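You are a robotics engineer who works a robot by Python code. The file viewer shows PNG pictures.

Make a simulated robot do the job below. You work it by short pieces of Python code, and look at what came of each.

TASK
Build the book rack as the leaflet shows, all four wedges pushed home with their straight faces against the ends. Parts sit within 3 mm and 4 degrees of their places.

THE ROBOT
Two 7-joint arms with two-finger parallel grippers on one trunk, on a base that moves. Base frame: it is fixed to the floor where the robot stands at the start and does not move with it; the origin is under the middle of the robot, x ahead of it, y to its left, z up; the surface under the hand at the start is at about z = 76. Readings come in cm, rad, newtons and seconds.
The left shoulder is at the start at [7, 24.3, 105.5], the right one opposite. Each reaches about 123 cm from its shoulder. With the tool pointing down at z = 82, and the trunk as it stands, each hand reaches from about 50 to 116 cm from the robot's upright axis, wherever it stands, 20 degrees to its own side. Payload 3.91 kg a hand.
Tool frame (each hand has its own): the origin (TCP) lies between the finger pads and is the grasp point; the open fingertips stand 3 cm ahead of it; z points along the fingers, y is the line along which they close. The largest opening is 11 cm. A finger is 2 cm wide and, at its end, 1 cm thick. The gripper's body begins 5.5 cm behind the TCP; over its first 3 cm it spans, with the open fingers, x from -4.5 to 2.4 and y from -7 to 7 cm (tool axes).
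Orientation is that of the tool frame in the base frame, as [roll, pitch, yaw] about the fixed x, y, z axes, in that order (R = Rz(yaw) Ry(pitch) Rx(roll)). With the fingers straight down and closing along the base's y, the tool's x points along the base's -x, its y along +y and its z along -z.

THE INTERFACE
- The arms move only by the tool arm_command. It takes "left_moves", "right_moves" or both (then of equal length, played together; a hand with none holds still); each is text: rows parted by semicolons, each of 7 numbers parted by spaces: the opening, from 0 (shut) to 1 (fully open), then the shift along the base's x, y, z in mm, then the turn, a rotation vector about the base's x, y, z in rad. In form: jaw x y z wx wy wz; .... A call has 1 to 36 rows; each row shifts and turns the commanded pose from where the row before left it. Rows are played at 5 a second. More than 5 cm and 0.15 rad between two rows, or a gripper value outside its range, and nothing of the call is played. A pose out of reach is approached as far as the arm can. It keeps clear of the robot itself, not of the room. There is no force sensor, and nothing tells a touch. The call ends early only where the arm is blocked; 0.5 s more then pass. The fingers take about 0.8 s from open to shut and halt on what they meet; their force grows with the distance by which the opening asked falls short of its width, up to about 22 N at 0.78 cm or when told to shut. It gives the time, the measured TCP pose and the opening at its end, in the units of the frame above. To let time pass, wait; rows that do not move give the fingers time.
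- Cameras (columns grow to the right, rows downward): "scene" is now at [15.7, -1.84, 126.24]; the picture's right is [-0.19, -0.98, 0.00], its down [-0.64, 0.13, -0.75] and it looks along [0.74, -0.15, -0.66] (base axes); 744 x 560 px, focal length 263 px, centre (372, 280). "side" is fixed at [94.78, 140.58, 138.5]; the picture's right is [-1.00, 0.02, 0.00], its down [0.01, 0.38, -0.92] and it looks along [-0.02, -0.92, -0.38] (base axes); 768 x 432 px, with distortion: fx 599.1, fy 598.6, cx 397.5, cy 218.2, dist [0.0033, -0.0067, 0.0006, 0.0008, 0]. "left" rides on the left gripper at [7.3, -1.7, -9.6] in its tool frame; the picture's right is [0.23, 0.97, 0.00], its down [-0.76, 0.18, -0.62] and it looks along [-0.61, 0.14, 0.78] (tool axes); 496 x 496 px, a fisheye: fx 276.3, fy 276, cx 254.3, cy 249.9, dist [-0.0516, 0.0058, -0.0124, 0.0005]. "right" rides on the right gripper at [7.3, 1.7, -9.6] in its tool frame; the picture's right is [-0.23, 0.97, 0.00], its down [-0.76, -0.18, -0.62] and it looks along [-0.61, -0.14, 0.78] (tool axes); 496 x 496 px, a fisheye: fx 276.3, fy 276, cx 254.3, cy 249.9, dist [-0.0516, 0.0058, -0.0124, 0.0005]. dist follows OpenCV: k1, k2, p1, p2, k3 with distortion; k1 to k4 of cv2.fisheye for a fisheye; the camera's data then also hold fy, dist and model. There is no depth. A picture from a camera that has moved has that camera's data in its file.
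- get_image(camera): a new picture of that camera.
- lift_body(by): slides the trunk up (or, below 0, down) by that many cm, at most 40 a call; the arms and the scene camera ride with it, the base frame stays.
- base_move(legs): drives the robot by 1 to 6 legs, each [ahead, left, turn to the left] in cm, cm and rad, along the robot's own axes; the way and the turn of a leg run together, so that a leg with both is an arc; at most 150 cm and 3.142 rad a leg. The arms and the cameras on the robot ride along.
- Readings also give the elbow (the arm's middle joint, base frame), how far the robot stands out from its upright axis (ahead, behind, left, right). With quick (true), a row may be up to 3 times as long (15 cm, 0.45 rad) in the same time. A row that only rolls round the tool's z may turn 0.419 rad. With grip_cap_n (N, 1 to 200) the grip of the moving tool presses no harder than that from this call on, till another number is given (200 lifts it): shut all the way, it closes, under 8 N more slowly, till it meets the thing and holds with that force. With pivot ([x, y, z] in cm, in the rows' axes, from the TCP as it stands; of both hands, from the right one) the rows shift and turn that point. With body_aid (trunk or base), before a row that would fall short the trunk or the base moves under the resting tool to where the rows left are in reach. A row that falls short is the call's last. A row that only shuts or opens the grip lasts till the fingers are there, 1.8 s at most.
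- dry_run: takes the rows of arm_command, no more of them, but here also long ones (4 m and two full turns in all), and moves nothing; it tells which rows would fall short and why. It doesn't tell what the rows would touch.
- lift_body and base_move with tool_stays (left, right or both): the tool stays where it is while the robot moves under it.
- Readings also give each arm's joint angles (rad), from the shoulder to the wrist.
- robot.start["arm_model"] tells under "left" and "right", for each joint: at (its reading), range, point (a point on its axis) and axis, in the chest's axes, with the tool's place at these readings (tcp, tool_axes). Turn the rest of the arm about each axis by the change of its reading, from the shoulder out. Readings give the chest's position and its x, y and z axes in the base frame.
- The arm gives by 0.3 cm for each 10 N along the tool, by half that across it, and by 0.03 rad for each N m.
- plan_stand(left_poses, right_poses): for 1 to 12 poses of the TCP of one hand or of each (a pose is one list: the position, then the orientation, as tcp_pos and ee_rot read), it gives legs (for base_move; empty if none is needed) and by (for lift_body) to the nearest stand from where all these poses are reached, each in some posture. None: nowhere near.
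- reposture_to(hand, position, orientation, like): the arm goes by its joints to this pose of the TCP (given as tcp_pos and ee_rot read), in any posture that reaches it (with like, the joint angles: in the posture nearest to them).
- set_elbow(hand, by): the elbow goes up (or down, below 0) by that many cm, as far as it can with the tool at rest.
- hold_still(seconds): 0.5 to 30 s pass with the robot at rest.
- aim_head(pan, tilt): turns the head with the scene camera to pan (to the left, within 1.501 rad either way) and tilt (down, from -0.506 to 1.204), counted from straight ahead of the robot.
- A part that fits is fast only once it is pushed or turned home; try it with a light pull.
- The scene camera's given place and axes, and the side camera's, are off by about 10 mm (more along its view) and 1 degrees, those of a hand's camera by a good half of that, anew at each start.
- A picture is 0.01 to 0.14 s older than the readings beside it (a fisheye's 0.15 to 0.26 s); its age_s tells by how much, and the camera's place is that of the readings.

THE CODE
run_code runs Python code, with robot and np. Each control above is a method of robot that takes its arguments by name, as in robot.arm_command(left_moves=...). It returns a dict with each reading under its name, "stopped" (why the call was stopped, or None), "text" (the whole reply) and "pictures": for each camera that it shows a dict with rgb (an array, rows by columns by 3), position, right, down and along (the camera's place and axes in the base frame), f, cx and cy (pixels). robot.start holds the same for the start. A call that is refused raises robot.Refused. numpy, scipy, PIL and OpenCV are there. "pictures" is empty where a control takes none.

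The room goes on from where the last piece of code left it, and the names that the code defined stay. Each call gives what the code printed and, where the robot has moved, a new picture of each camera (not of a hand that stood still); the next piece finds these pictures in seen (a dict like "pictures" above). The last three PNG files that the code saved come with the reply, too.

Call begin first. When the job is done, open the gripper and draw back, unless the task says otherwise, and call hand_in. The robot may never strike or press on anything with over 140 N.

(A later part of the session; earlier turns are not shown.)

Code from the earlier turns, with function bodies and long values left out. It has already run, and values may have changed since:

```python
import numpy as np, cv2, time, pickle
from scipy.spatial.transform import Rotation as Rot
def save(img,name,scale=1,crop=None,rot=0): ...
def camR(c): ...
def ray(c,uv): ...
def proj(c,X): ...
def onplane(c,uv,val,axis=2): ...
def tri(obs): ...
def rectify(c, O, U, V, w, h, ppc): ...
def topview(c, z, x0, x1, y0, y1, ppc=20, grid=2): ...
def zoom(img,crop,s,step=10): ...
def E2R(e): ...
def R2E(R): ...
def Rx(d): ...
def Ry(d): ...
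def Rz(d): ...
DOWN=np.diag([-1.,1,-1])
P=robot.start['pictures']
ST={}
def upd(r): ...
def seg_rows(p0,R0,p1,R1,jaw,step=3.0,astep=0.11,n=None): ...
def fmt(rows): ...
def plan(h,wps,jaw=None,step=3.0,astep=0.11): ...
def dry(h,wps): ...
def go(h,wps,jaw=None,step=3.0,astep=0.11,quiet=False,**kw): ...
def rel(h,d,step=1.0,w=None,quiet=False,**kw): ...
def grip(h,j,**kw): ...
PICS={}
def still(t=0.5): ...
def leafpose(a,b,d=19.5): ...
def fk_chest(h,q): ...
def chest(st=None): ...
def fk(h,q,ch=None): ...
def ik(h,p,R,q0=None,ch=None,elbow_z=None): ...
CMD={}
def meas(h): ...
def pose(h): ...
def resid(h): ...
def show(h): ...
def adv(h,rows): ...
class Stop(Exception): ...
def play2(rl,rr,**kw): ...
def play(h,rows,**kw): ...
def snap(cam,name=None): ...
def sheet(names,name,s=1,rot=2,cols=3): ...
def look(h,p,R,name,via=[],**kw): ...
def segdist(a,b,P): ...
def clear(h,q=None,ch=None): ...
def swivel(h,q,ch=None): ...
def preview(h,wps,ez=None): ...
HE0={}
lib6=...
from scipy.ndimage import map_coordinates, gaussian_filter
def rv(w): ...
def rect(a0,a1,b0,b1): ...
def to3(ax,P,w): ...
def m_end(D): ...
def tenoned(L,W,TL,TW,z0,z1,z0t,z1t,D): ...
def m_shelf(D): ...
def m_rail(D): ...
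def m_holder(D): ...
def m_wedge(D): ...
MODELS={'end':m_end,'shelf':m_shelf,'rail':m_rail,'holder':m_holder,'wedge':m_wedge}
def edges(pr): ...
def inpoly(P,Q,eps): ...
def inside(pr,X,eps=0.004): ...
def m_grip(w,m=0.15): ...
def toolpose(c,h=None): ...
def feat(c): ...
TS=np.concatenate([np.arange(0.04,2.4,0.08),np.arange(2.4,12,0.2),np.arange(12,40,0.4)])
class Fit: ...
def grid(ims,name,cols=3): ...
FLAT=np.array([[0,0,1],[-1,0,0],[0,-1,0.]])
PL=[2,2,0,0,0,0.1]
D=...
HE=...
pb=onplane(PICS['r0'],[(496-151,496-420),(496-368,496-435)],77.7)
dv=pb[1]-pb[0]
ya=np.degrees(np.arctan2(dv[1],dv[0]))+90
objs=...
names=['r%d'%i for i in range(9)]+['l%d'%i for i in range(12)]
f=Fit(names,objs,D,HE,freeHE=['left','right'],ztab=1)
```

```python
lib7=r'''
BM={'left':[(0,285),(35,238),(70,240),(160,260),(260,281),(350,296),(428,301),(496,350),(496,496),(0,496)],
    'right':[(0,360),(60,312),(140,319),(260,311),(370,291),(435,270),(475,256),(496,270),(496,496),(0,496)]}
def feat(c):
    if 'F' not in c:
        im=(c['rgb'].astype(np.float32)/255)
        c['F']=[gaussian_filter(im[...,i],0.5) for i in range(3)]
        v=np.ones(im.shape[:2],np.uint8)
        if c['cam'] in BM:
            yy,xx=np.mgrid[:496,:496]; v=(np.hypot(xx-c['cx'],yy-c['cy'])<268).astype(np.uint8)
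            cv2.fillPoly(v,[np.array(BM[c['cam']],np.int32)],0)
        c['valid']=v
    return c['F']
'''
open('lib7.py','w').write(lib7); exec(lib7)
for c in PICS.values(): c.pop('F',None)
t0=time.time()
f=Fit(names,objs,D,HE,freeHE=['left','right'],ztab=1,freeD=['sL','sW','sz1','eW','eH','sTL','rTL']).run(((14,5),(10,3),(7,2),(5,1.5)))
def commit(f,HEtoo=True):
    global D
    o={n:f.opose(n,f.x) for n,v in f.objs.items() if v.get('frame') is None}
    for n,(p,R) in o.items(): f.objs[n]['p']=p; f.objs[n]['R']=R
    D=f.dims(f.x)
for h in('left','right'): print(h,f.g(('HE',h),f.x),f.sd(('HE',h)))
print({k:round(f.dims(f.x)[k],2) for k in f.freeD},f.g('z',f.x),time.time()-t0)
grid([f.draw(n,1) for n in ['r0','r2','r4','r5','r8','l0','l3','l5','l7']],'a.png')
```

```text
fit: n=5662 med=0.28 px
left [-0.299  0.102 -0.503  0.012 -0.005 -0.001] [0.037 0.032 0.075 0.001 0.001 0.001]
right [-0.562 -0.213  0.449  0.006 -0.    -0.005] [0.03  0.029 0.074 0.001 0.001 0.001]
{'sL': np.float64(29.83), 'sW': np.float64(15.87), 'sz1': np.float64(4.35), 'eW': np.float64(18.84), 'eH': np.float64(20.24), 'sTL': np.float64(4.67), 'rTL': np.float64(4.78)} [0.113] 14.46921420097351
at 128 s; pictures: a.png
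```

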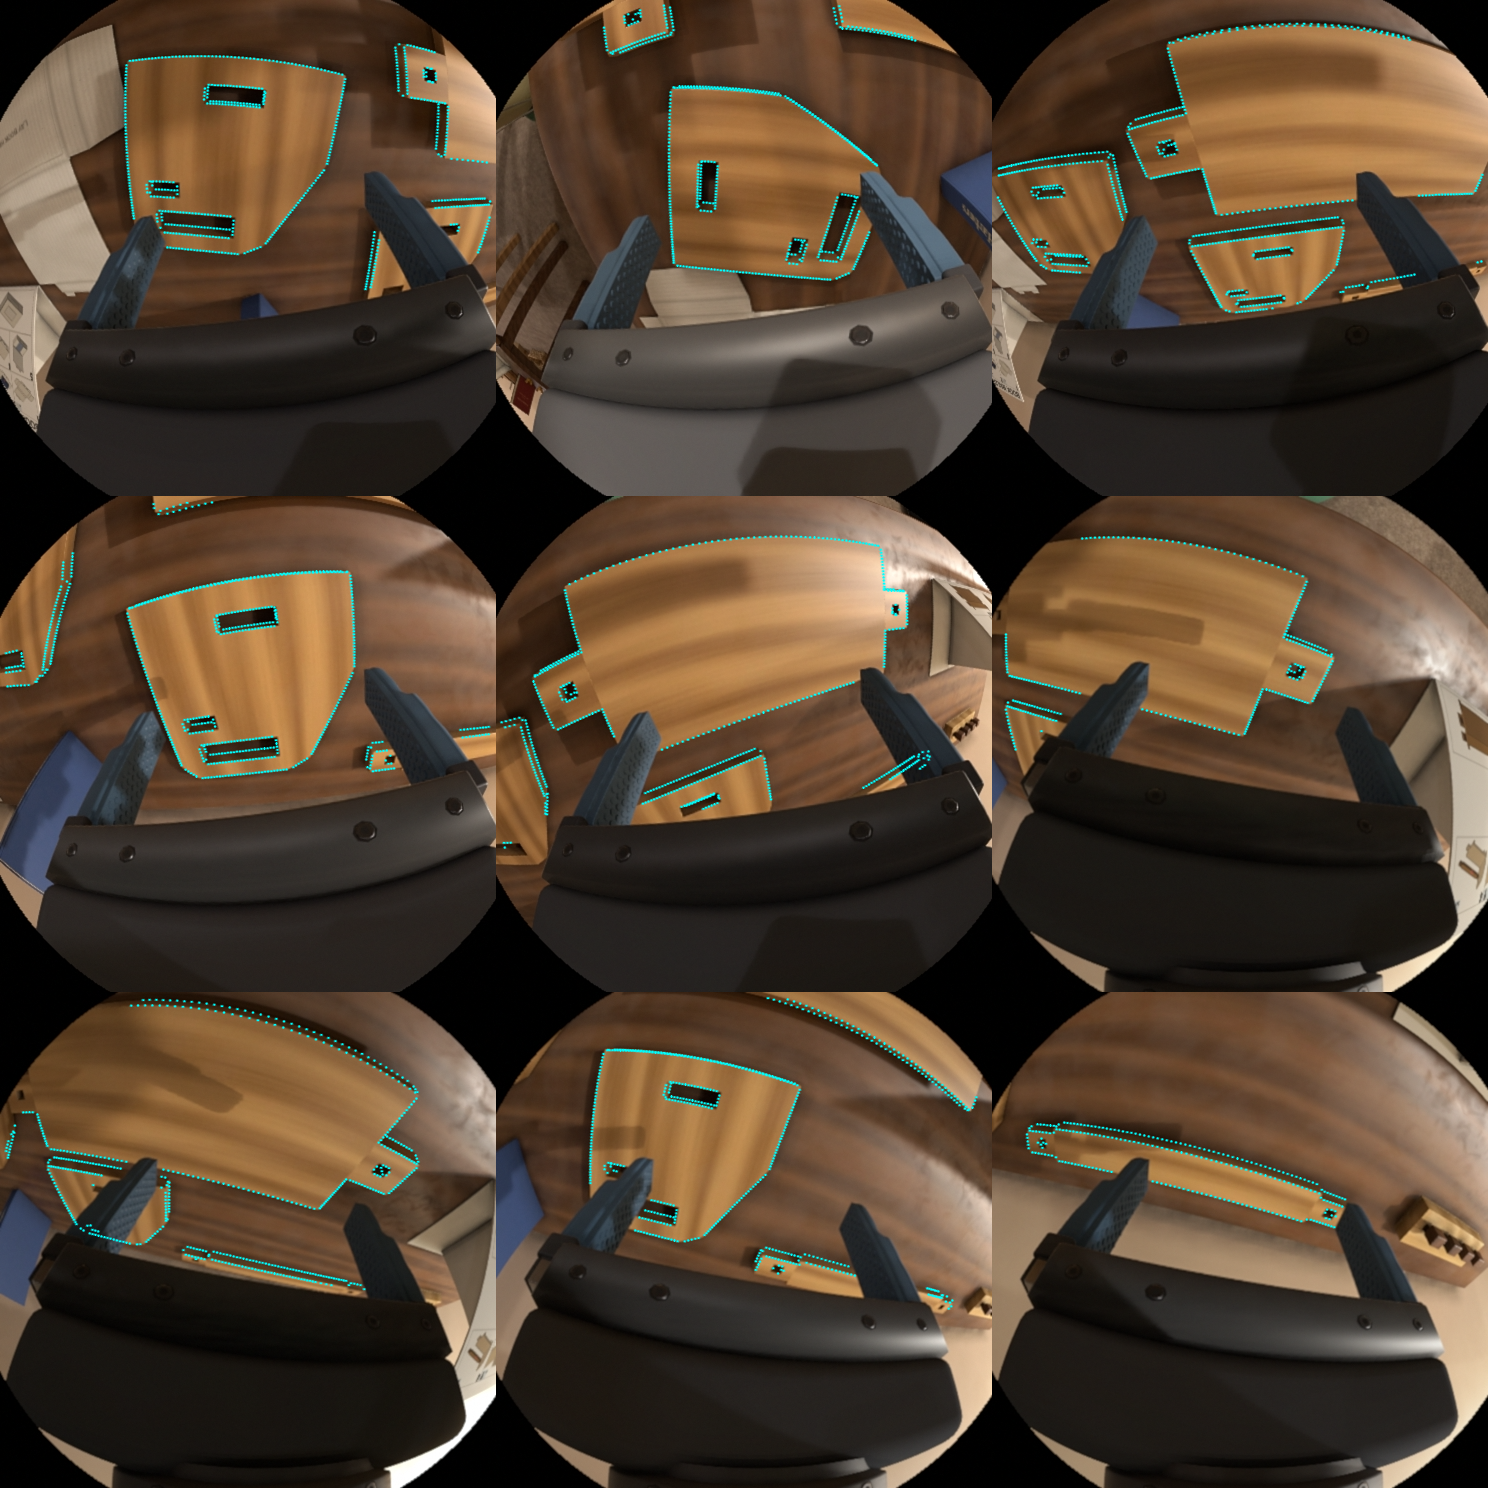

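```python
s=open('lib6.py').read()
s=s.replace("Y=X[k][:,None]+np.minimum(TS[None,:],dist[k,None]-1.5)[...,None]*V[k][:,None]","tsk=np.c_[np.minimum(TS[None,:],dist[k,None]-1.5),np.maximum(0.04,dist[k,None]-np.arange(4,19,0.25)[None])]; Y=X[k][:,None]+tsk[...,None]*V[k][:,None]")
open('lib6.py','w').write(s); exec(s); exec(lib7)
def adopt(f):
    o2={}
    for n,v in f.objs.items():
        v=dict(v)
        if v.get('frame') is None: v['p'],v['R']=f.opose(n,f.x)
        else:
            w=f.g(('o',n),f.x)
            if v.get('local'): v['p'],v['R']=v['p']+v['R']@w[:3],v['R']@rv(w[3:])
            else: v['p'],v['R']=v['p']+w[:3],rv(w[3:])@v['R']
        o2[n]=v
    return o2,f.dims(f.x),{h:f.he(h,f.x) for h in f.HE0}
objs,D,HE=adopt(f)
fd=[k for k in D if k[0] in 'emnhskr' ]
f=Fit(names,objs,D,HE,freeHE=['left','right'],ztab=1,freeD=fd).run(((4,1.5),(3,0.8),(2,0.5),(2,0.4)))
objs,D,HE=adopt(f)
print(' '.join('%s=%.3f(%.3f)'%(k,D[k],s_) for k,s_ in zip(fd,f.sd('D'))))
for h in('left','right'): print(h,HE[h][0],f.sd(('HE',h)))
for n,o in objs.items(): print(n,o['p'],np.degrees(R2E(o['R'] if o['model']!='end' else o['R']@FLAT.T)))
for n in names: v=f.g(('c',n),f.x); print(n,v[:3].round(2),np.degrees(v[3:]).round(2),end=' | ')
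ims=[]
for h,n in(('left','l10'),('right','r5')):
    c=PICS[n]; t,Rm=HE[h]; cam=dict(c); cam.update(position=t,right=Rm[:,0],down=Rm[:,1],along=Rm[:,2])
    im=zoom(c['rgb'],(0,130,496,350),3,0)
    for sgn in(1,-1):
        for a,b in edges([(2,rect(-1,1,*sorted([sgn*5.49,sgn*6.49])),-3,3,[])]):
            for u in proj(cam,a+(b-a)*np.linspace(0,1,25)[:,None]): cv2.circle(im,tuple(np.round((u-[0,130])*3*16).astype(int)),10,(0,255,255),-1,cv2.LINE_AA,4)
    ims.append(im)
grid(ims,'a.png',1)
```

```text
fit: n=5511 med=0.12 px
eW=19.016(0.020) eH=20.498(0.024) et=1.524(0.012) ec1=1.962(0.153) ec2=1.505(0.120) eu1=-2.505(0.102) eu2=-4.996(0.044) ec3=1.494(0.081) ehf=9.006(0.037) mu=-0.501(0.013) mw=5.072(0.025) mv=3.603(0.009) mh=1.673(0.012) nu=5.707(0.019) nw=3.277(0.034) nv=13.198(0.018) nh=1.678(0.022) hu=2.503(0.018) hw=8.358(0.032) hv0=15.807(0.019) hv1=18.377(0.021) sL=29.978(0.028) sW=15.946(0.016) sTL=4.691(0.011) sTW=4.988(0.013) sz0=2.751(0.021) sz1=4.334(0.015) k0=1.421(0.019) k1=2.741(0.019) kw=1.292(0.021) rW=4.412(0.014) rTL=4.757(0.027) rTW=3.213(0.019) rt=1.454(0.027)
left [  6.931  -1.545 -10.081] [0.039 0.033 0.075 0.001 0.001 0.001]
right [ 6.767  1.488 -9.106] [0.032 0.03  0.074 0.001 0.001 0.001]
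e1 [ 87.886 -20.665  76.809] [ 0.     0.    -4.011]
e2 [ 69.507 -41.96   76.809] [  0.     0.   -19.35]
sh [73.622 -8.714 76.047] [ 0.    0.   -4.84]
ra [111.536   9.759  76.774] [ 0.     0.    -5.185]
r0 [-0.02  0.09  0.01] [-0.    0.01  0.03] | r1 [0.03 0.03 0.03] [ 0.01 -0.   -0.03] | r2 [-0.    0.04 -0.01] [ 0.03 -0.01  0.01] | r3 [0.   0.01 0.03] [-0.03  0.   -0.01] | r4 [ 0.06 -0.01  0.02] [ 0.02 -0.01 -0.03] | r5 [-0.09 -0.07 -0.01] [-0.03  0.04  0.02] | r6 [ 0.02 -0.06 -0.07] [-0.   -0.01  0.  ] | r7 [ 0.02 -0.04 -0.01] [-0.04 -0.    0.01] | r8 [-0.05 -0.03  0.02] [ 0.01  0.01 -0.  ] | l0 [-0.02 -0.02 -0.03] [-0.02  0.   -0.  ] | l1 [ 0.01  0.03 -0.04] [0.01 0.03 0.01] | l2 [-0.05 -0.02  0.05] [-0.02  0.02  0.03] | l3 [ 0.02 -0.05 -0.01] [ 0.   -0.03 -0.02] | l4 [-0.01  0.02 -0.01] [-0.02  0.02 -0.  ] | l5 [0.06 0.01 0.04] [ 0.01 -0.02 -0.02] | l6 [0.04 0.04 0.02] [ 0.   -0.02 -0.02] | l7 [-0.01  0.02 -0.01] [ 0.01  0.   -0.01] | l8 [0.01 0.01 0.03] [-0.01 -0.01  0.03] | l9 [ 0.02 -0.07  0.  ] [-0.02 -0.01 -0.  ] | l10 [-0.04  0.05 -0.05] [ 0.02  0.01 -0.01] | l11 [ 0.01  0.03 -0.02] [ 0.01 -0.    0.01] |
at 128 s; pictures: a.png
```

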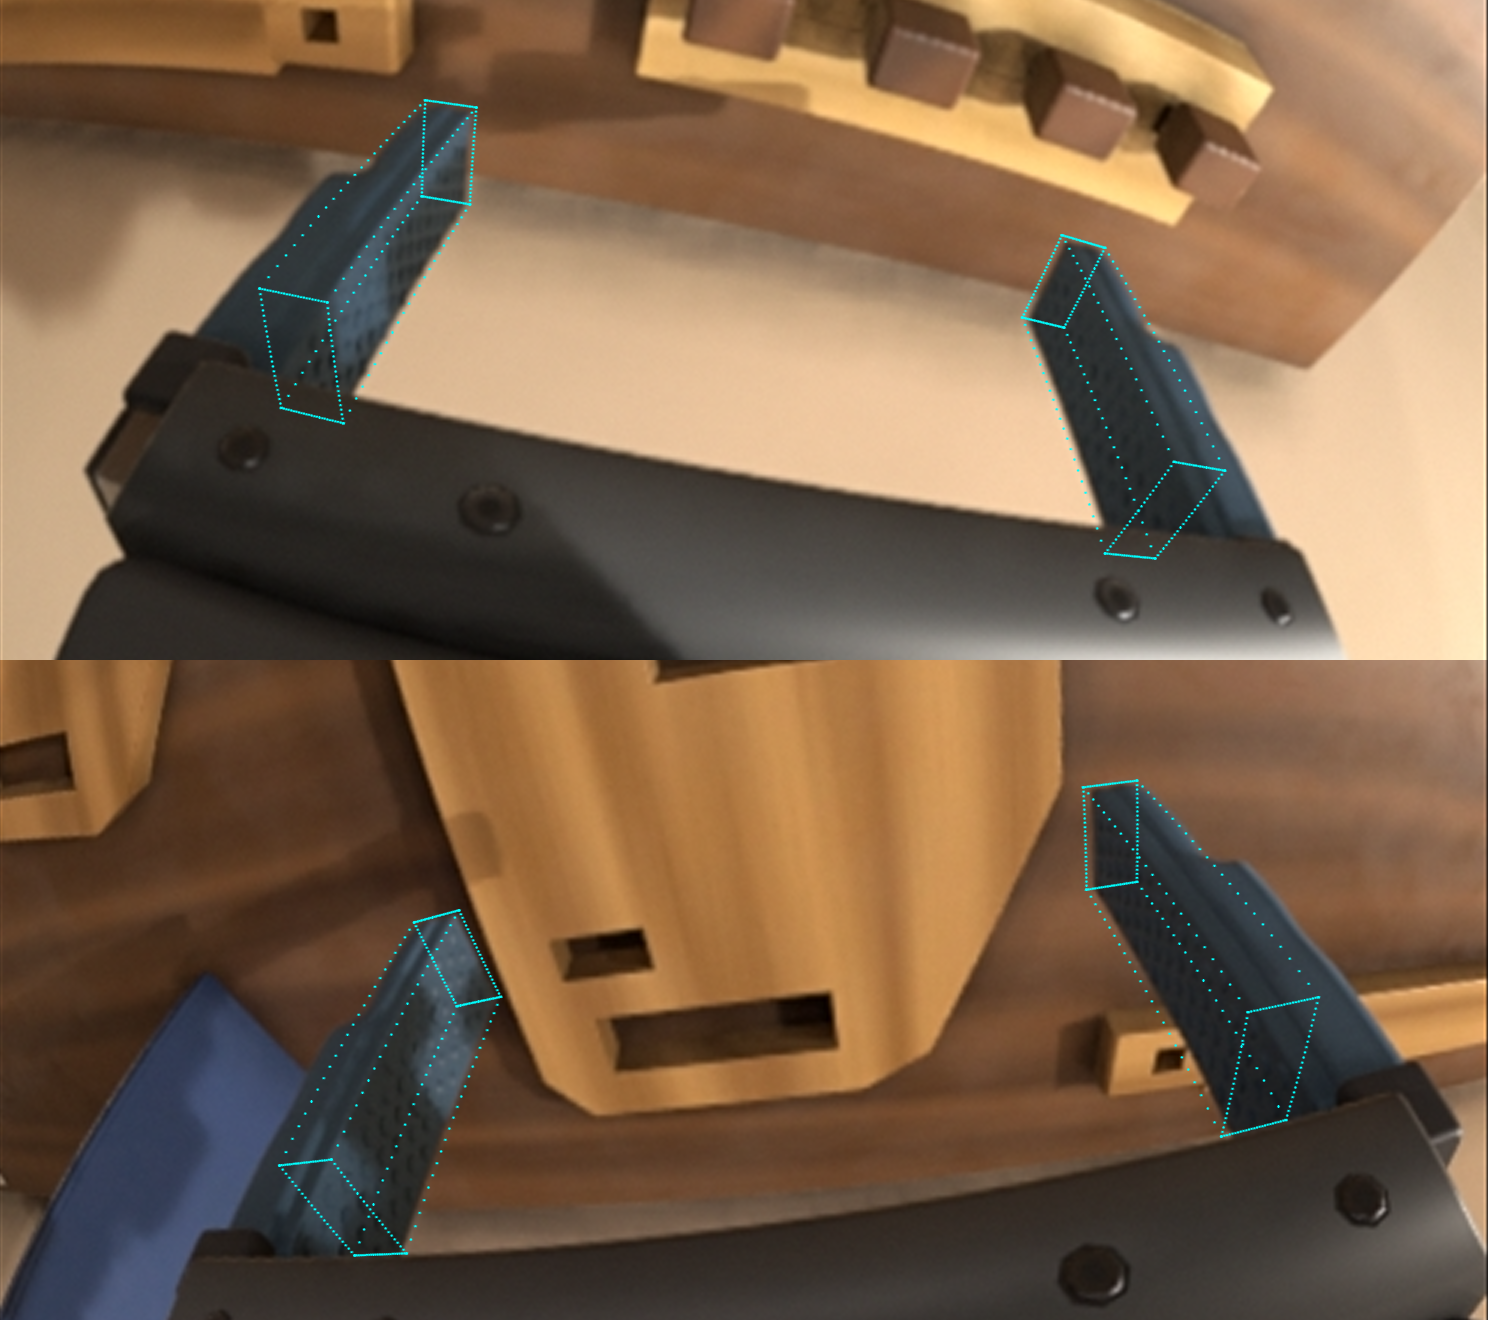

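```python
D.update(eW=19.0,eH=20.5,et=1.6,ec1=2.0,ec2=1.5,eu1=-2.5,eu2=-5.0,ec3=1.5,ehf=9.0,mu=-0.5,mw=5.08,mv=3.6,mh=1.68,nu=5.7,nw=3.28,nv=13.2,nh=1.68,hu=2.5,hw=8.38,hv0=15.81,hv1=18.39,sL=30,sW=16,sTL=4.7,sTW=5.0,sz0=2.8,sz1=4.4,k0=1.41,k1=2.74,kw=1.29,rW=4.4,rTL=4.7,rTW=3.2,rt=1.6)
for n in('e1','e2','ra'): objs[n]['p'][2]=76.8
objs['sh']['p'][2]=76
f=Fit(names,objs,D,HE,freeHE=['left','right'],ztab=0.3,freeD=['rt','sW']).run(((3,0.8),(2,0.4),(2,0.4)))
objs,D,HE=adopt(f); print(D['rt'],D['sW'],HE['left'][0],HE['right'][0])
for n,o in objs.items(): print(n,o['p'],np.degrees(R2E(o['R'] if o['model']!='end' else o['R']@FLAT.T)))
def CAM(c):
    if isinstance(c,str): c=PICS[c]
    return Fit([c['name']],{},D,HE).cam(c,np.zeros(6))
c=CAM('l6'); print('table back edge',onplane(c,[(130,218),(300,255)],76))
c=CAM('l10'); print(onplane(c,[(436,252),(200,199),(5,169)],76))
RH=np.array([[-1,0,0],[0,0,1],[0,1,0.]]); PH=np.array([0.45,-2.35,19.45])
def pivot_wps(o,angs,lift=None):
    out=[]; piv=o['p']+o['R']@[0,0.8,0]; piv2=o['p']+o['R']@[0,-0.8,0]
    for i,a in enumerate(angs):
        Rr=o['R']@Rx(a)
        # the lowest corner of the bottom edge stays on the table
        p=piv-Rr@[0,0.8,0]+[0,0,0 if lift is None else lift[i]]
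        out.append((p+Rr@PH,Rr@RH))
    return out
o=objs['e2']; g0=(o['p']+o['R']@PH,o['R']@RH); print(g0)
PW=pivot_wps(o,[15,30,45,60,75,90],[0.1,0.1,0.1,0.2,0.8,3])
print(PW[-1])
sh=objs['sh']; stage=sh['p']+sh['R']@[0.5,15+4.7+2.0+0.8,0]
TW=[([70,-34,103],Rz(35)@Rz(19.35)@PW[-1][1]),([73,-15,103],sh['R']@RH),(stage+sh['R']@PH+[0,0,7],sh['R']@RH),(stage+sh['R']@PH,sh['R']@RH)]
allw=[(g0[0]+[0,0,8],g0[1]),g0]+PW+TW
preview('right',allw,122); dry('right',allw)
```

```text
fit: n=5499 med=0.14 px
1.5384357198798146 15.957292002294793 [  6.927  -1.537 -10.093] [ 6.77   1.486 -9.117]
e1 [ 87.895 -20.661  76.783] [ 0.     0.    -4.049]
e2 [ 69.501 -41.983  76.783] [  0.      0.    -19.365]
sh [73.618 -8.705 75.983] [ 0.     0.    -4.843]
ra [111.528   9.754  76.752] [ 0.     0.    -5.184]
table back edge [[117.149 -13.365  76.   ]
 [118.111   9.319  76.   ]]
[[123.221  67.75   76.   ]
 [121.3    35.541  76.   ]
 [118.082   3.963  76.   ]]
(array([ 87.702, -48.857,  79.133]), array([[ 0.332,  0.943,  0.   ],
       [ 0.943, -0.332,  0.   ],
       [ 0.   ,  0.   , -1.   ]]))
(array([ 66.38 , -41.363,  98.433]), array([[ 0.332,  0.   ,  0.943],
       [ 0.943, -0.   , -0.332],
       [ 0.   ,  1.   , -0.   ]]))
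[ 87.7 -48.9  87.1] err 0.00 [ 1.47  1.17 -1.81  1.75 -1.67  1.26 -0.63] elb [ 47. -73. 122.] wr [ 88. -49. 106.] {'leaf': (np.float64(66.7), np.float64(65.1)), 'book': (np.float64(5.8), np.float64(0.0))}
[ 87.7 -48.9  79.1] err 0.00 [ 1.51  1.1  -2.01  1.68 -1.67  1.08 -0.62] elb [ 50. -71. 122.] wr [ 88. -49.  98.] {'leaf': (np.float64(66.8), np.float64(65.3)), 'book': (np.float64(1.6), np.float64(0.0))}
[ 86.3 -48.4  84.2] err 0.00 [ 1.48  1.21 -1.91  1.88 -2.    1.06 -0.41] elb [ 44. -74. 122.] wr [ 82. -47. 103.] {'leaf': (np.float64(64.6), np.float64(63.1)), 'book': (np.float64(8.4), np.float64(1.6))}
[ 83.8 -47.5  88.5] err 0.00 [ 1.44  1.31 -1.85  2.07 -2.35  1.07 -0.2 ] elb [ 40. -76. 122.] wr [ 75. -44. 105.] {'leaf': (np.float64(63.0), np.float64(61.5)), 'book': (np.float64(15.8), np.float64(3.4))}
[ 80.2 -46.2  92.1] err 0.00 [ 1.4   1.38 -1.84  2.23 -2.71  1.13  0.01] elb [ 36. -77. 122.] wr [ 68. -42. 106.] {'leaf': (np.float64(61.9), np.float64(60.4)), 'book': (np.float64(22.7), np.float64(6.3))}
[ 76.  -44.7  94.6] err 4.20 [-0.08  1.18 -0.17  2.36 -2.86  1.24 -0.36] elb [ 24. -74. 104.] wr [ 62. -41. 107.] {'leaf': (np.float64(63.3), np.float64(61.4)), 'book': (np.float64(28.8), np.float64(9.8))}
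[ 71.2 -43.1  96.4] err 1.18 [ 0.01 -0.4   0.62  2.46 -2.86  1.03 -2.13] elb [26. -5. 75.] wr [ 53. -38. 101.] {'leaf': (np.float64(47.9), np.float64(60.1)), 'book': (np.float64(35.8), np.float64(14.8))}
[ 66.4 -41.4  98.4] err 0.31 [-0.19 -0.4   0.54  2.51 -2.7   0.68 -2.17] elb [16. -5. 75.] wr [ 49. -35.  98.] {'leaf': (np.float64(53.8), np.float64(59.0)), 'book': (np.float64(40.5), np.float64(19.1))}
[ 70 -34 103] err 0.04 [-0.55  1.09  0.19  2.41 -2.86  0.07 -0.85] elb [ 13. -73. 103.] wr [ 54. -45. 103.] {'leaf': (np.float64(68.4), np.float64(50.9)), 'book': (np.float64(35.0), np.float64(17.5))}
[ 73 -15 103] err 0.05 [ 0.45  1.07 -0.75  2.18 -0.62  0.6  -3.  ] elb [ 37. -71. 101.] wr [ 71. -34. 103.] {'leaf': (np.float64(53.3), np.float64(31.1)), 'book': (np.float64(18.7), np.float64(17.2))}
[ 76.3  11.3 102.4] err 0.04 [ 1.04  0.68 -1.43  2.07 -0.6   0.13 -3.  ] elb [ 61. -56. 103.] wr [ 75.  -8. 102.] {'leaf': (np.float64(27.0), np.float64(5.9)), 'book': (np.float64(22.6), np.float64(29.5))}
[76.3 11.3 95.4] err 0.06 [ 0.85  0.65 -1.33  2.   -0.74  0.22 -3.  ] elb [ 57. -54.  96.] wr [75. -8. 96.] {'leaf': (np.float64(26.4), np.float64(4.3)), 'book': (np.float64(23.9), np.float64(29.1))}
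21 rows: right hand would fall short: row 11, 12, 13, 14, 15, 16, 17, 18 (row 11: joint 5 at its end (1 is at the shoulder); short by 3.1 cm and 0.157 rad; another posture of the arm reaches the last pose; with body_aid the robot looks for a place from which the rows are in reach)
at 128 s; pictures: scene, side
```

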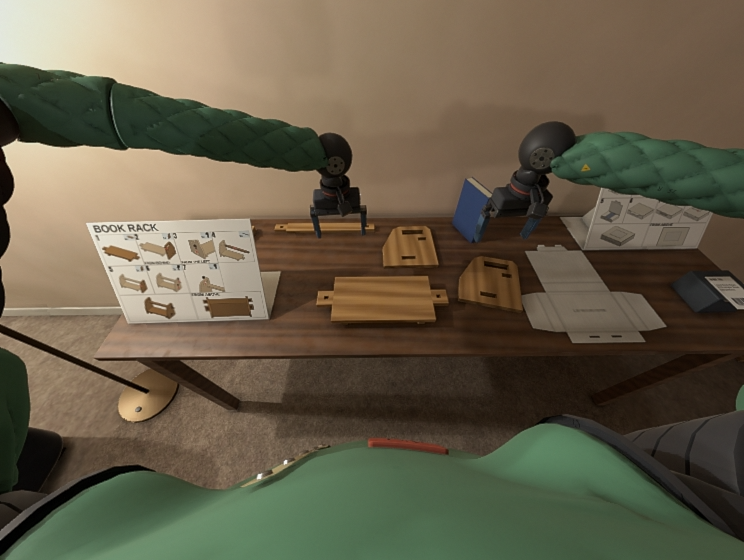

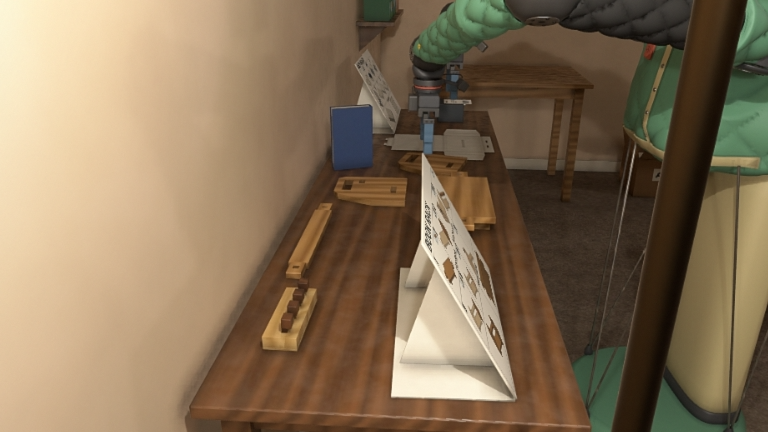

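```python
RH=np.array([[1,0,0],[0,0,1],[0,-1,0.]])
def preview(h,wps,ez=None,q=None,sub=4,ch=None,start=None):
    q=np.array(ST[h+'_joint angles'] if q is None else q); ez=ST[h+'_elbow'][2] if ez is None else ez
    p0,R0=start or (None,None)
    for p,R in wps:
        p=np.array(p,float); em=0
        for t in(np.arange(1,sub+1)/sub if p0 is not None else [1]):
            pp,RR=(p,R) if p0 is None else (p0+(p-p0)*t,rv(Rot.from_matrix(R@R0.T).as_rotvec()*t)@R0)
            q,e,pts=ik(h,pp,RR,q,elbow_z=ez,ch=ch); em=max(em,e)
        p0,R0=p,R; cl=clear(h,q,ch)
        print(np.round(p,1),'err %.2f'%em,q.round(2),'elb',pts[3].round(0),'wr',pts[5].round(0),'leaf %.1f %.1f book %.1f %.1f'%(*cl['leaf'],*cl['book']))
    return q
g0=(o['p']+o['R']@PH,o['R']@RH) if False else None
o=objs['e2']; g0=(o['p']+o['R']@PH,o['R']@RH)
PW=pivot_wps(o,[15,30,45,60,75,90],[0.1,0.1,0.1,0.2,0.8,3])
TW=[([70,-34,103],Rz(35)@Rz(19.35)@PW[-1][1]),([73,-15,103],sh['R']@RH),(stage+sh['R']@PH+[0,0,7],sh['R']@RH),(stage+sh['R']@PH,sh['R']@RH)]
allw=[(g0[0]+[0,0,8],g0[1]),g0]+PW+TW
preview('right',allw,122,q=[1.47,1.17,-1.81,1.75,1.47,-1.26,-0.63])
c=CAM('r7'); print('book base',onplane(c,[(496-(734-496),496-(1211-992)),(496-(815-496),496-(1216-992))],76))
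c=CAM('r0'); print('book base',onplane(c,[(496-240,496-201),(496-254,496-196),(496-218,496-188)],76))
c=CAM('r5'); print('book base',onplane(c,[(496-(1418-992),496-(756-496))],76))
save(topview(CAM('r0'),76,56,110,-66,-26,20,2),'a.png')
```

```text
[ 87.7 -48.9  87.1] err 0.00 [ 1.47  1.17 -1.81  1.75  1.47 -1.26 -0.63] elb [ 47. -73. 122.] wr [ 88. -49. 106.] leaf 66.7 65.1 book 5.8 0.0
[ 87.7 -48.9  79.1] err 0.00 [ 1.51  1.1  -2.02  1.68  1.48 -1.08 -0.62] elb [ 50. -71. 122.] wr [ 88. -49.  98.] leaf 66.8 65.3 book 1.6 0.0
[ 86.3 -48.4  84.2] err 0.00 [ 1.48  1.21 -1.91  1.88  1.14 -1.06 -0.41] elb [ 44. -74. 122.] wr [ 82. -47. 103.] leaf 64.6 63.1 book 8.4 1.6
[ 83.8 -47.5  88.5] err 0.00 [ 1.44  1.31 -1.85  2.07  0.79 -1.08 -0.2 ] elb [ 40. -76. 122.] wr [ 75. -44. 105.] leaf 63.0 61.5 book 15.7 3.4
[ 80.2 -46.2  92.1] err 0.00 [ 1.4   1.38 -1.84  2.23  0.43 -1.13  0.01] elb [ 36. -77. 122.] wr [ 68. -42. 105.] leaf 61.9 60.4 book 22.7 6.3
[ 76.  -44.7  94.6] err 0.00 [ 1.39  1.42 -1.93  2.37  0.04 -1.24  0.2 ] elb [ 34. -78. 122.] wr [ 60. -39. 104.] leaf 61.3 59.8 book 29.3 10.1
[ 71.2 -43.1  96.4] err 0.00 [ 1.45  1.42 -2.13  2.47 -0.35 -1.41  0.36] elb [ 33. -78. 122.] wr [ 54. -37. 101.] leaf 61.0 59.3 book 35.3 14.6
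[ 66.4 -41.4  98.4] err 0.31 [ 1.53  1.37 -2.38  2.51 -0.71 -1.66  0.45] elb [ 35. -77. 122.] wr [ 49. -35.  98.] leaf 60.9 59.0 book 40.5 19.1
[ 70. -34. 103.] err 0.37 [ 1.93  1.62 -2.52  2.41 -1.36 -0.45  0.94] elb [ 23. -79. 122.] wr [ 54. -45. 103.] leaf 68.4 50.9 book 35.0 17.5
[ 73. -15. 103.] err 0.00 [ 1.5   1.17 -1.99  2.18 -2.76 -0.54  2.37] elb [ 47. -73. 122.] wr [ 71. -34. 103.] leaf 53.3 31.1 book 18.7 17.2
[ 76.3  11.3 102.4] err 0.00 [ 1.53  0.62 -2.01  2.07 -1.78 -0.38  1.52] elb [ 68. -53. 122.] wr [ 75.  -8. 102.] leaf 27.0 5.9 book 23.0 29.4
[76.3 11.3 95.4] err 0.00 [ 1.54  0.55 -2.17  2.   -1.76 -0.54  1.47] elb [ 70. -50. 122.] wr [75. -8. 95.] leaf 26.4 4.3 book 21.1 29.1
book base [[110.485 -41.827  76.   ]
 [ 97.79  -46.005  76.   ]]
book base [[ 98.411 -46.496  76.   ]
 [ 99.027 -48.622  76.   ]
 [101.857 -44.014  76.   ]]
book base [[ 98.371 -45.884  76.   ]]
at 128 s; pictures: a.png
```

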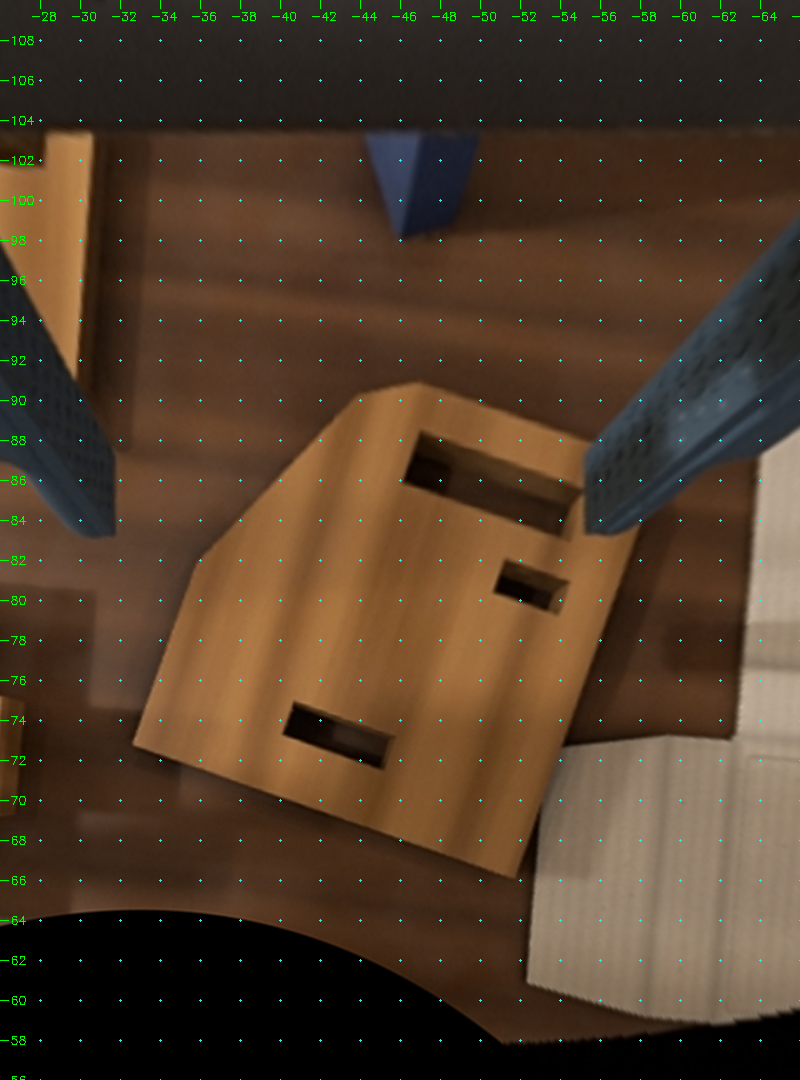

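```python
def repost(h,p,R,like):
    r=upd(robot.reposture_to(hand=h,position=[float(v) for v in p],orientation=[float(v) for v in R2E(R)],like=[float(v) for v in like]))
    CMD[h]=(np.array(p,float),R.copy()); show(h); return r
go('left',[([80,10,108],DOWN)])
go('right',[([78,-44,108],DOWN)])
q,e,pts=ik('right',np.array([80,-46,108.]),g0[1],[1.47,1.17,-1.81,1.75,1.47,-1.26,-0.63],elbow_z=130); print(q,e)
r=repost('right',[80,-46,108],g0[1],q)
```

```text
left cmd [ 80.  10. 108.] err [ 0.23 -0.12 -0.04] deg [-0.03 -0.23  0.03] grip 10.98 q [ 1.92  0.7  -1.93  2.09  1.73 -1.32  1.33] elb [ 64.  57. 139.] t 129.1
right cmd [ 78. -44. 108.] err [0.17 0.   0.09] deg [ 0.32 -0.11  0.21] grip 10.98 q [ 1.62  1.34 -1.58  2.1  -1.55  1.59 -2.37] elb [ 39. -76. 126.] t 130.0
[ 1.895  1.301 -1.915  2.021  1.632 -1.508 -0.525] 4.739609093297916e-05
right cmd [ 80. -46. 108.] err [-0.03 -0.06  0.17] deg [ 0.26 -0.13 -0.01] grip 10.98 q [ 1.8   1.33 -1.8   2.05  1.61 -1.54 -0.52] elb [ 39. -76. 129.] t 135.7
at 136 s; pictures: scene, right, left, side
```

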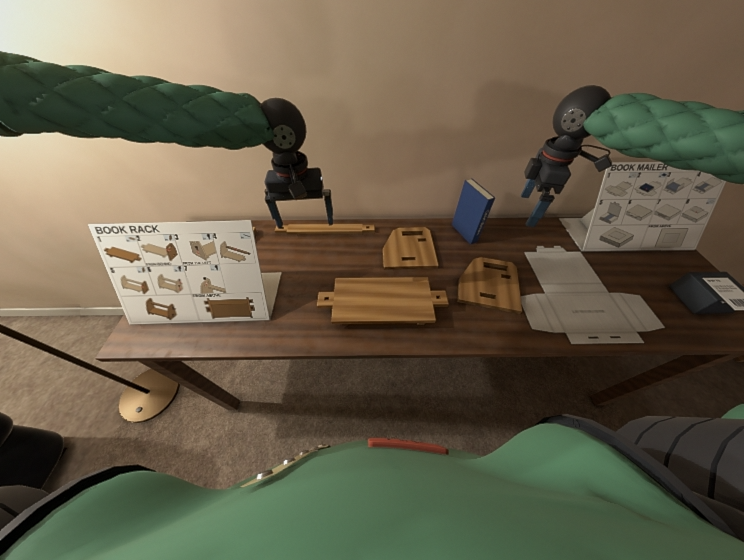

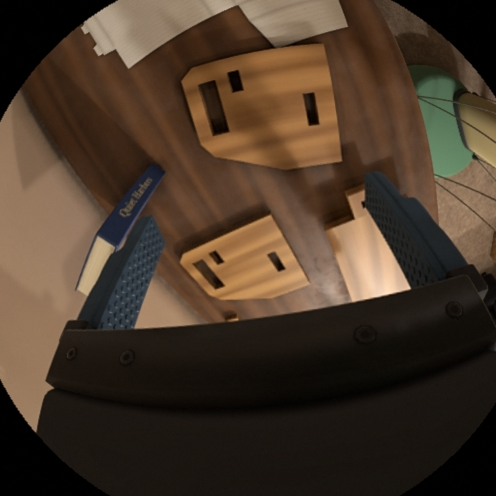

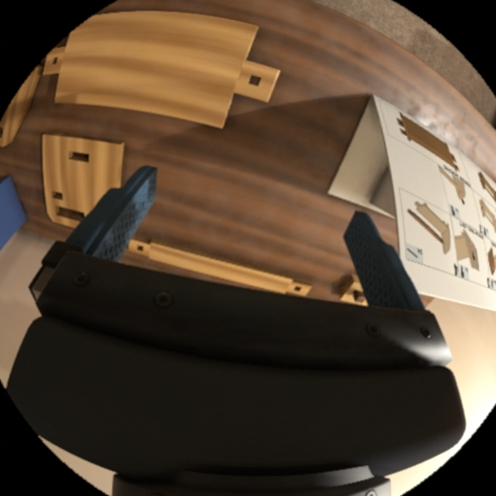

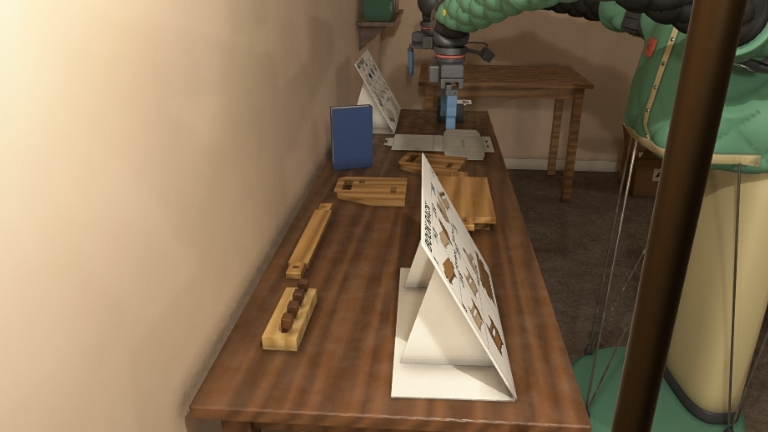

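```python
lib8=r'''
def refit(pics,free,sched=((6,2),(4,1),(2.5,0.5),(2,0.4)),sig=None,extra=None,verbose=True,**kw):
    oo={}
    for n,v in objs.items():
        v=dict(v); v.pop('half',None); v['free']=free.get(n,[0]*6); oo[n]=v
    oo.update(extra or {})
    return Fit(pics,oo,D,HE,**kw).run(sched,verbose)
def toolof(f,name,h=None):
    c=PICS[name]; return f.tool(c,h or c['cam'],f.x)
def corr(h,true,target):
    # commanded pose that brings the true pose to the target
    p,R=pose(h); return p+(target[0]-true[0]), target[1]@true[1].T@R
def relp(A,B):
    return A[1].T@(B[0]-A[0]), np.degrees(Rot.from_matrix(A[1].T@B[1]).as_rotvec())
def mul(A,B): return A[0]+A[1]@B[0],A[1]@B[1]
def inv(A): return -A[1].T@A[0],A[1].T
def OP(n): return objs[n]['p'],objs[n]['R']
'''
open('lib8.py','w').write(lib8); exec(lib8)
grip('right',3.7/11)
go('right',[(g0[0]+[-4,0,9],g0[1])])
look('right',g0[0]+[0,0,2.8],g0[1],'a1',step=1.5)
f=refit(['a1'],{}); T=toolof(f,'a1'); print(relp(OP('e2'),T)[0],relp((g0[0],g0[1]),T))
grid([f.draw('a1',2)],'a.png',1)
```

```text
right cmd [ 80. -46. 108.] err [-0.02  0.05  0.02] deg [ 0.3  -0.01  0.05] grip 3.71 q [ 1.8   1.33 -1.8   2.04  1.62 -1.54 -0.52] elb [ 39. -76. 129.] t 136.4
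right cmd [ 83.7  -48.86  88.13] err [0.01 0.17 0.05] deg [0.23 0.14 0.05] grip 3.71 q [ 1.56  1.24 -1.91  1.87  1.46 -1.23 -0.58] elb [ 43. -74. 125.] t 138.6
right cmd [ 87.7  -48.86  81.93] err [-0.05  0.16  0.09] deg [0.34 0.1  0.05] grip 3.71 q [ 1.5   1.15 -1.92  1.74  1.46 -1.16 -0.61] elb [ 47. -72. 122.] t 140.2
fit: n=282 med=0.18 px
[ 0.318 -5.163 19.484] (array([-0.132, -0.034, -2.813]), array([-0.153, -0.293, -0.035]))
at 141 s; pictures: scene, right, side, a.png
```

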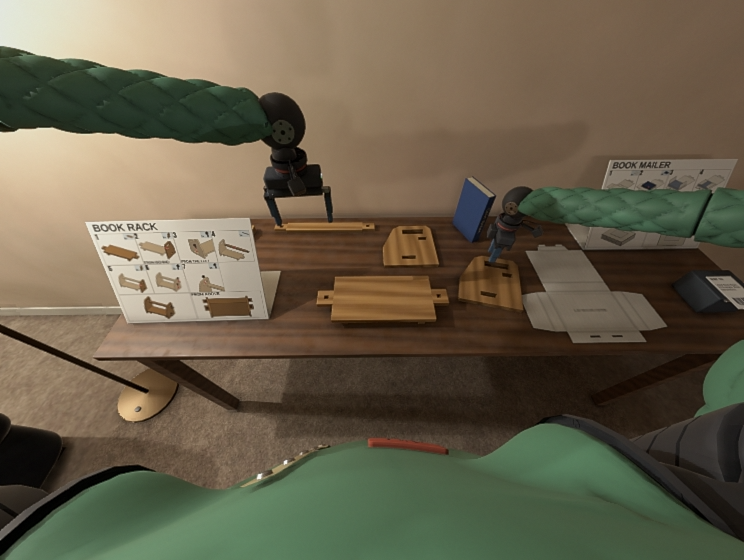

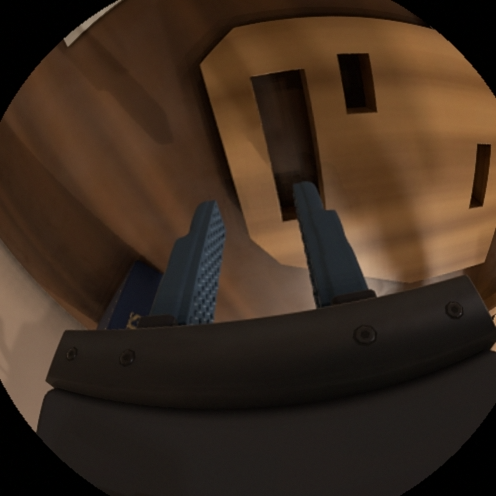

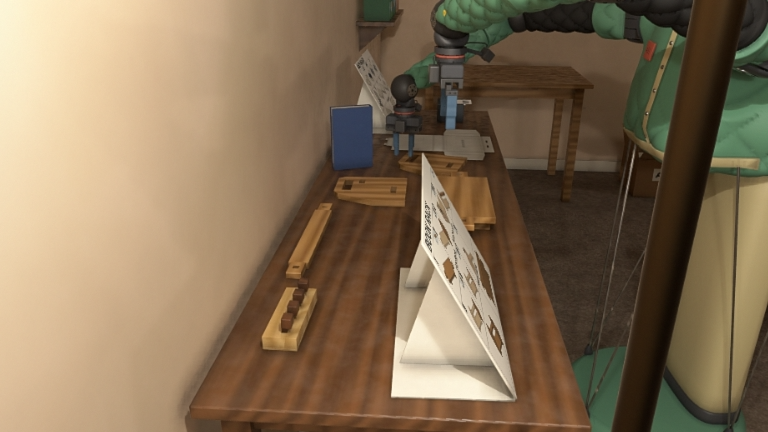

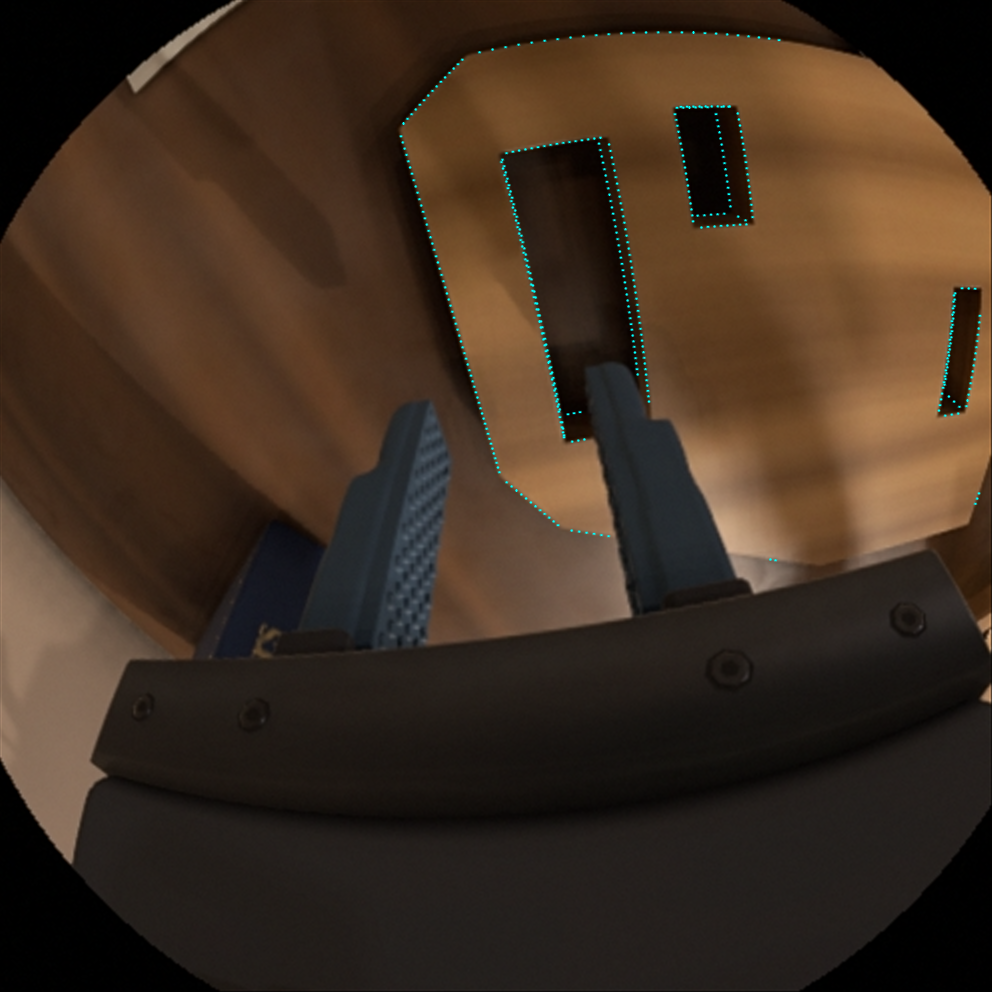

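```python
tp=corr('right',T,g0); OFF=(tp[0]-g0[0],tp[1]@g0[1].T)
go('right',[tp],step=0.8); grip('right',0); still(0.6); snap('right','a2')
PW=pivot_wps(objs['e2'],np.arange(5,61,5),[0.05]*12)
PW=[(p+OFF[0],OFF[1]@R) for p,R in PW]
go('right',PW[:3],astep=0.05); still(0.6); snap('right','a3')
def held(n,h,pics,rel0,sig=[0.5]*3+[0.1]*3,drop=(),**kw):
    ex={n:dict(model=objs[n]['model'],p=rel0[0],R=rel0[1],frame=h,free=sig,local=True)}
    f=refit(pics,kw.pop('free',{}),extra=ex,**kw); o=adopt(f)[0][n]
    return f,(o['p'],o['R'])
G0=inv((PH,RH))
for n in('a2','a3'):
    f,G=held('e2','right',[n],G0); print(inv(G)[0],relp(G0,G)[1])
grid([f.draw('a3',2)],'a.png',1)
```

```text
right cmd [ 87.63 -48.97  79.12] err [-0.25  0.06 -0.03] deg [ 0.18  0.32 -0.04] grip 3.71 q [ 1.46  1.13 -1.93  1.71  1.44 -1.11 -0.61] elb [ 48. -71. 121.] t 142.2
right cmd [ 87.63 -48.97  79.12] err [-0.23  0.02 -0.02] deg [ 0.2  -0.13  0.14] grip 2.06 q [ 1.45  1.14 -1.93  1.71  1.43 -1.11 -0.61] elb [ 48. -72. 121.] t 142.9
right cmd [ 86.23 -48.48  84.1 ] err [ 0.09  0.1  -0.02] deg [-0.07  0.14  0.14] grip 2.09 q [ 1.48  1.23 -1.91  1.9   1.13 -1.07 -0.4 ] elb [ 43. -74. 122.] t 145.3
fit: n=237 med=0.17 px
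[ 0.636 -2.288 19.479] [-0.344 -0.089  0.148]
fit: n=237 med=0.21 px
[ 0.621 -2.309 19.493] [-0.183 -0.101  0.474]
at 146 s; pictures: scene, right, side, a.png
```

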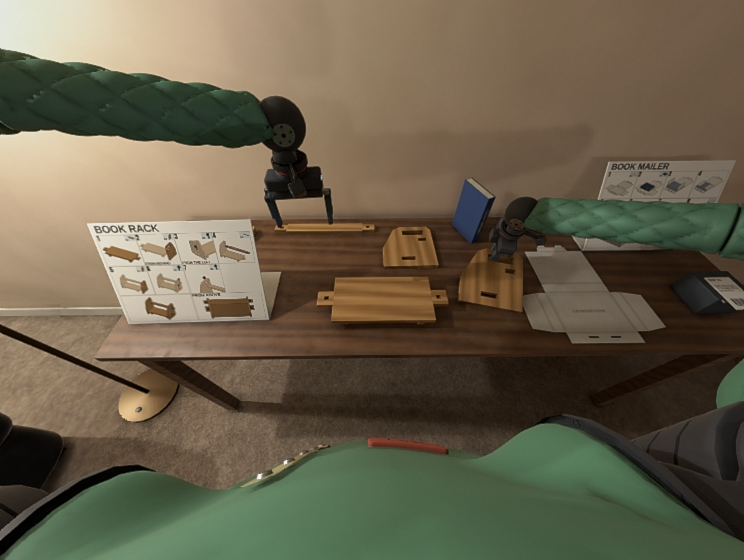

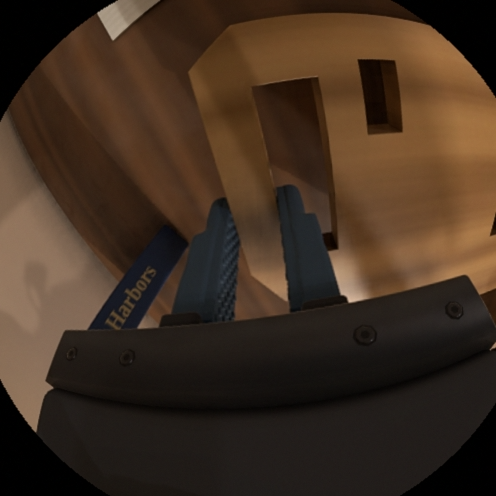

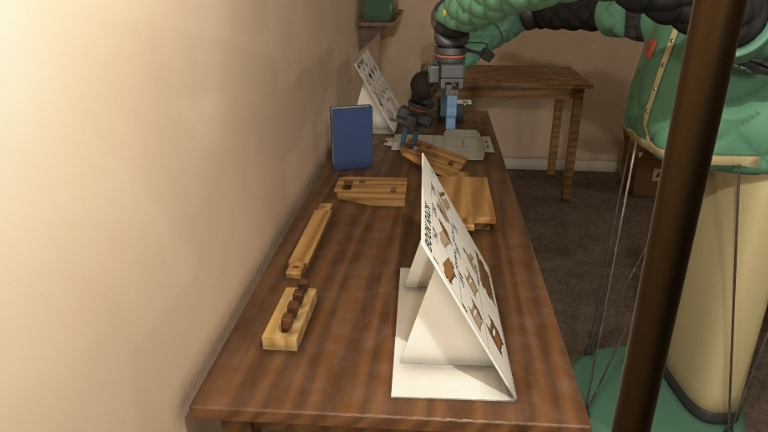

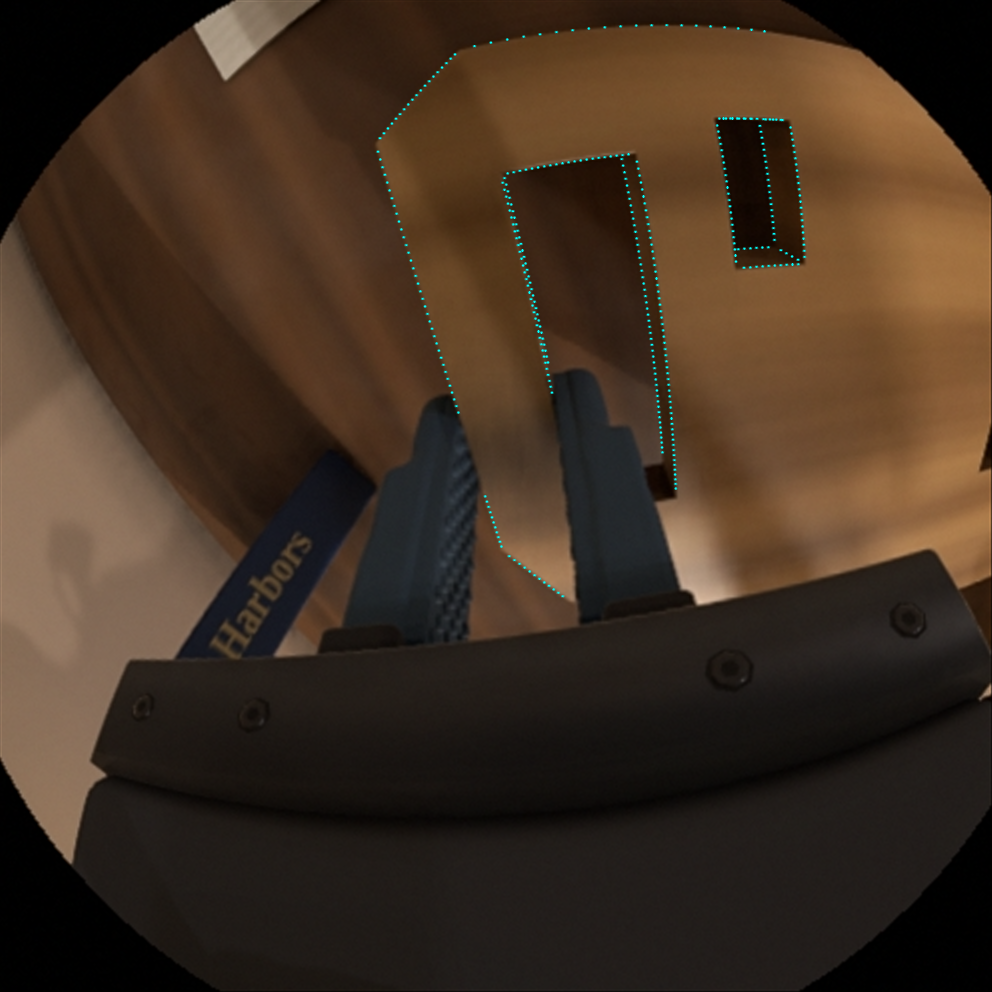

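```python
go('right',PW[3:],astep=0.09)
go('left',[([72,28,116],DOWN)])
o=objs['e2']
def endtool(p,R): return mul((np.array(p,float),R),(PH,RH))
up=lambda yaw,a=90: Rz(yaw)@FLAT@Rx(a)
TW=[endtool([73,-41,78.5],up(-19,75)),endtool([78,-39,83],up(-12,90)),endtool([82,-28,83.5],up(15)),endtool([80,-10,83.5],up(50)),endtool(stage+[0,0,7],sh['R'])]
preview('right',[pose('right')]+TW); dry('right',TW)
```

```text
right cmd [ 75.88 -44.84  94.44] err [-0.34  0.26 -0.1 ] deg [0.21 0.06 0.14] grip 2.09 q [ 1.37  1.44 -1.91  2.39  0.02 -1.24  0.21] elb [ 33. -78. 123.] t 148.2
left cmd [ 72.  28. 116.] err [ 0.12 -0.09  0.02] deg [-0.03 -0.23  0.03] grip 10.98 q [ 2.08  1.11 -1.92  2.28  1.8  -1.5   1.12] elb [ 46.  71. 137.] t 150.5
[ 75.9 -44.8  94.4] err 0.00 [ 1.47  1.42 -2.01  2.37  0.03 -1.23  0.22] elb [ 34. -77. 123.] wr [ 60. -39. 104.] leaf 61.4 59.8 book 29.3 10.2
[ 75.5 -42.3  97.9] err 0.00 [ 1.51  1.37 -2.11  2.41 -0.27 -1.39  0.34] elb [ 36. -77. 123.] wr [ 58. -36. 103.] leaf 59.2 57.6 book 31.4 10.3
[ 75.6 -39.  102.4] err 0.00 [ 1.52  1.35 -2.15  2.43 -0.57 -1.41  0.39] elb [ 37. -76. 123.] wr [ 57. -35. 102.] leaf 58.3 55.8 book 32.5 10.8
[ 79.8 -29.  103. ] err 0.00 [ 1.52  1.28 -2.09  2.37 -0.71 -0.97  0.46] elb [ 41. -75. 123.] wr [ 61. -34. 103.] leaf 55.9 45.6 book 28.3 10.2
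[ 78.8 -12.1 103. ] err 0.00 [ 1.54  1.07 -2.07  2.29 -1.06 -0.56  0.76] elb [ 51. -70. 123.] wr [ 67. -27. 103.] leaf 47.4 27.4 book 25.1 22.1
[ 76.3  11.3 102.4] err 0.00 [ 1.54  0.62 -2.03  2.07 -1.78 -0.4   1.53] elb [ 68. -53. 123.] wr [ 75.  -8. 102.] leaf 27.0 5.9 book 23.3 29.4
23 rows: every row is in reach
at 150 s; pictures: scene, right, left, side
```

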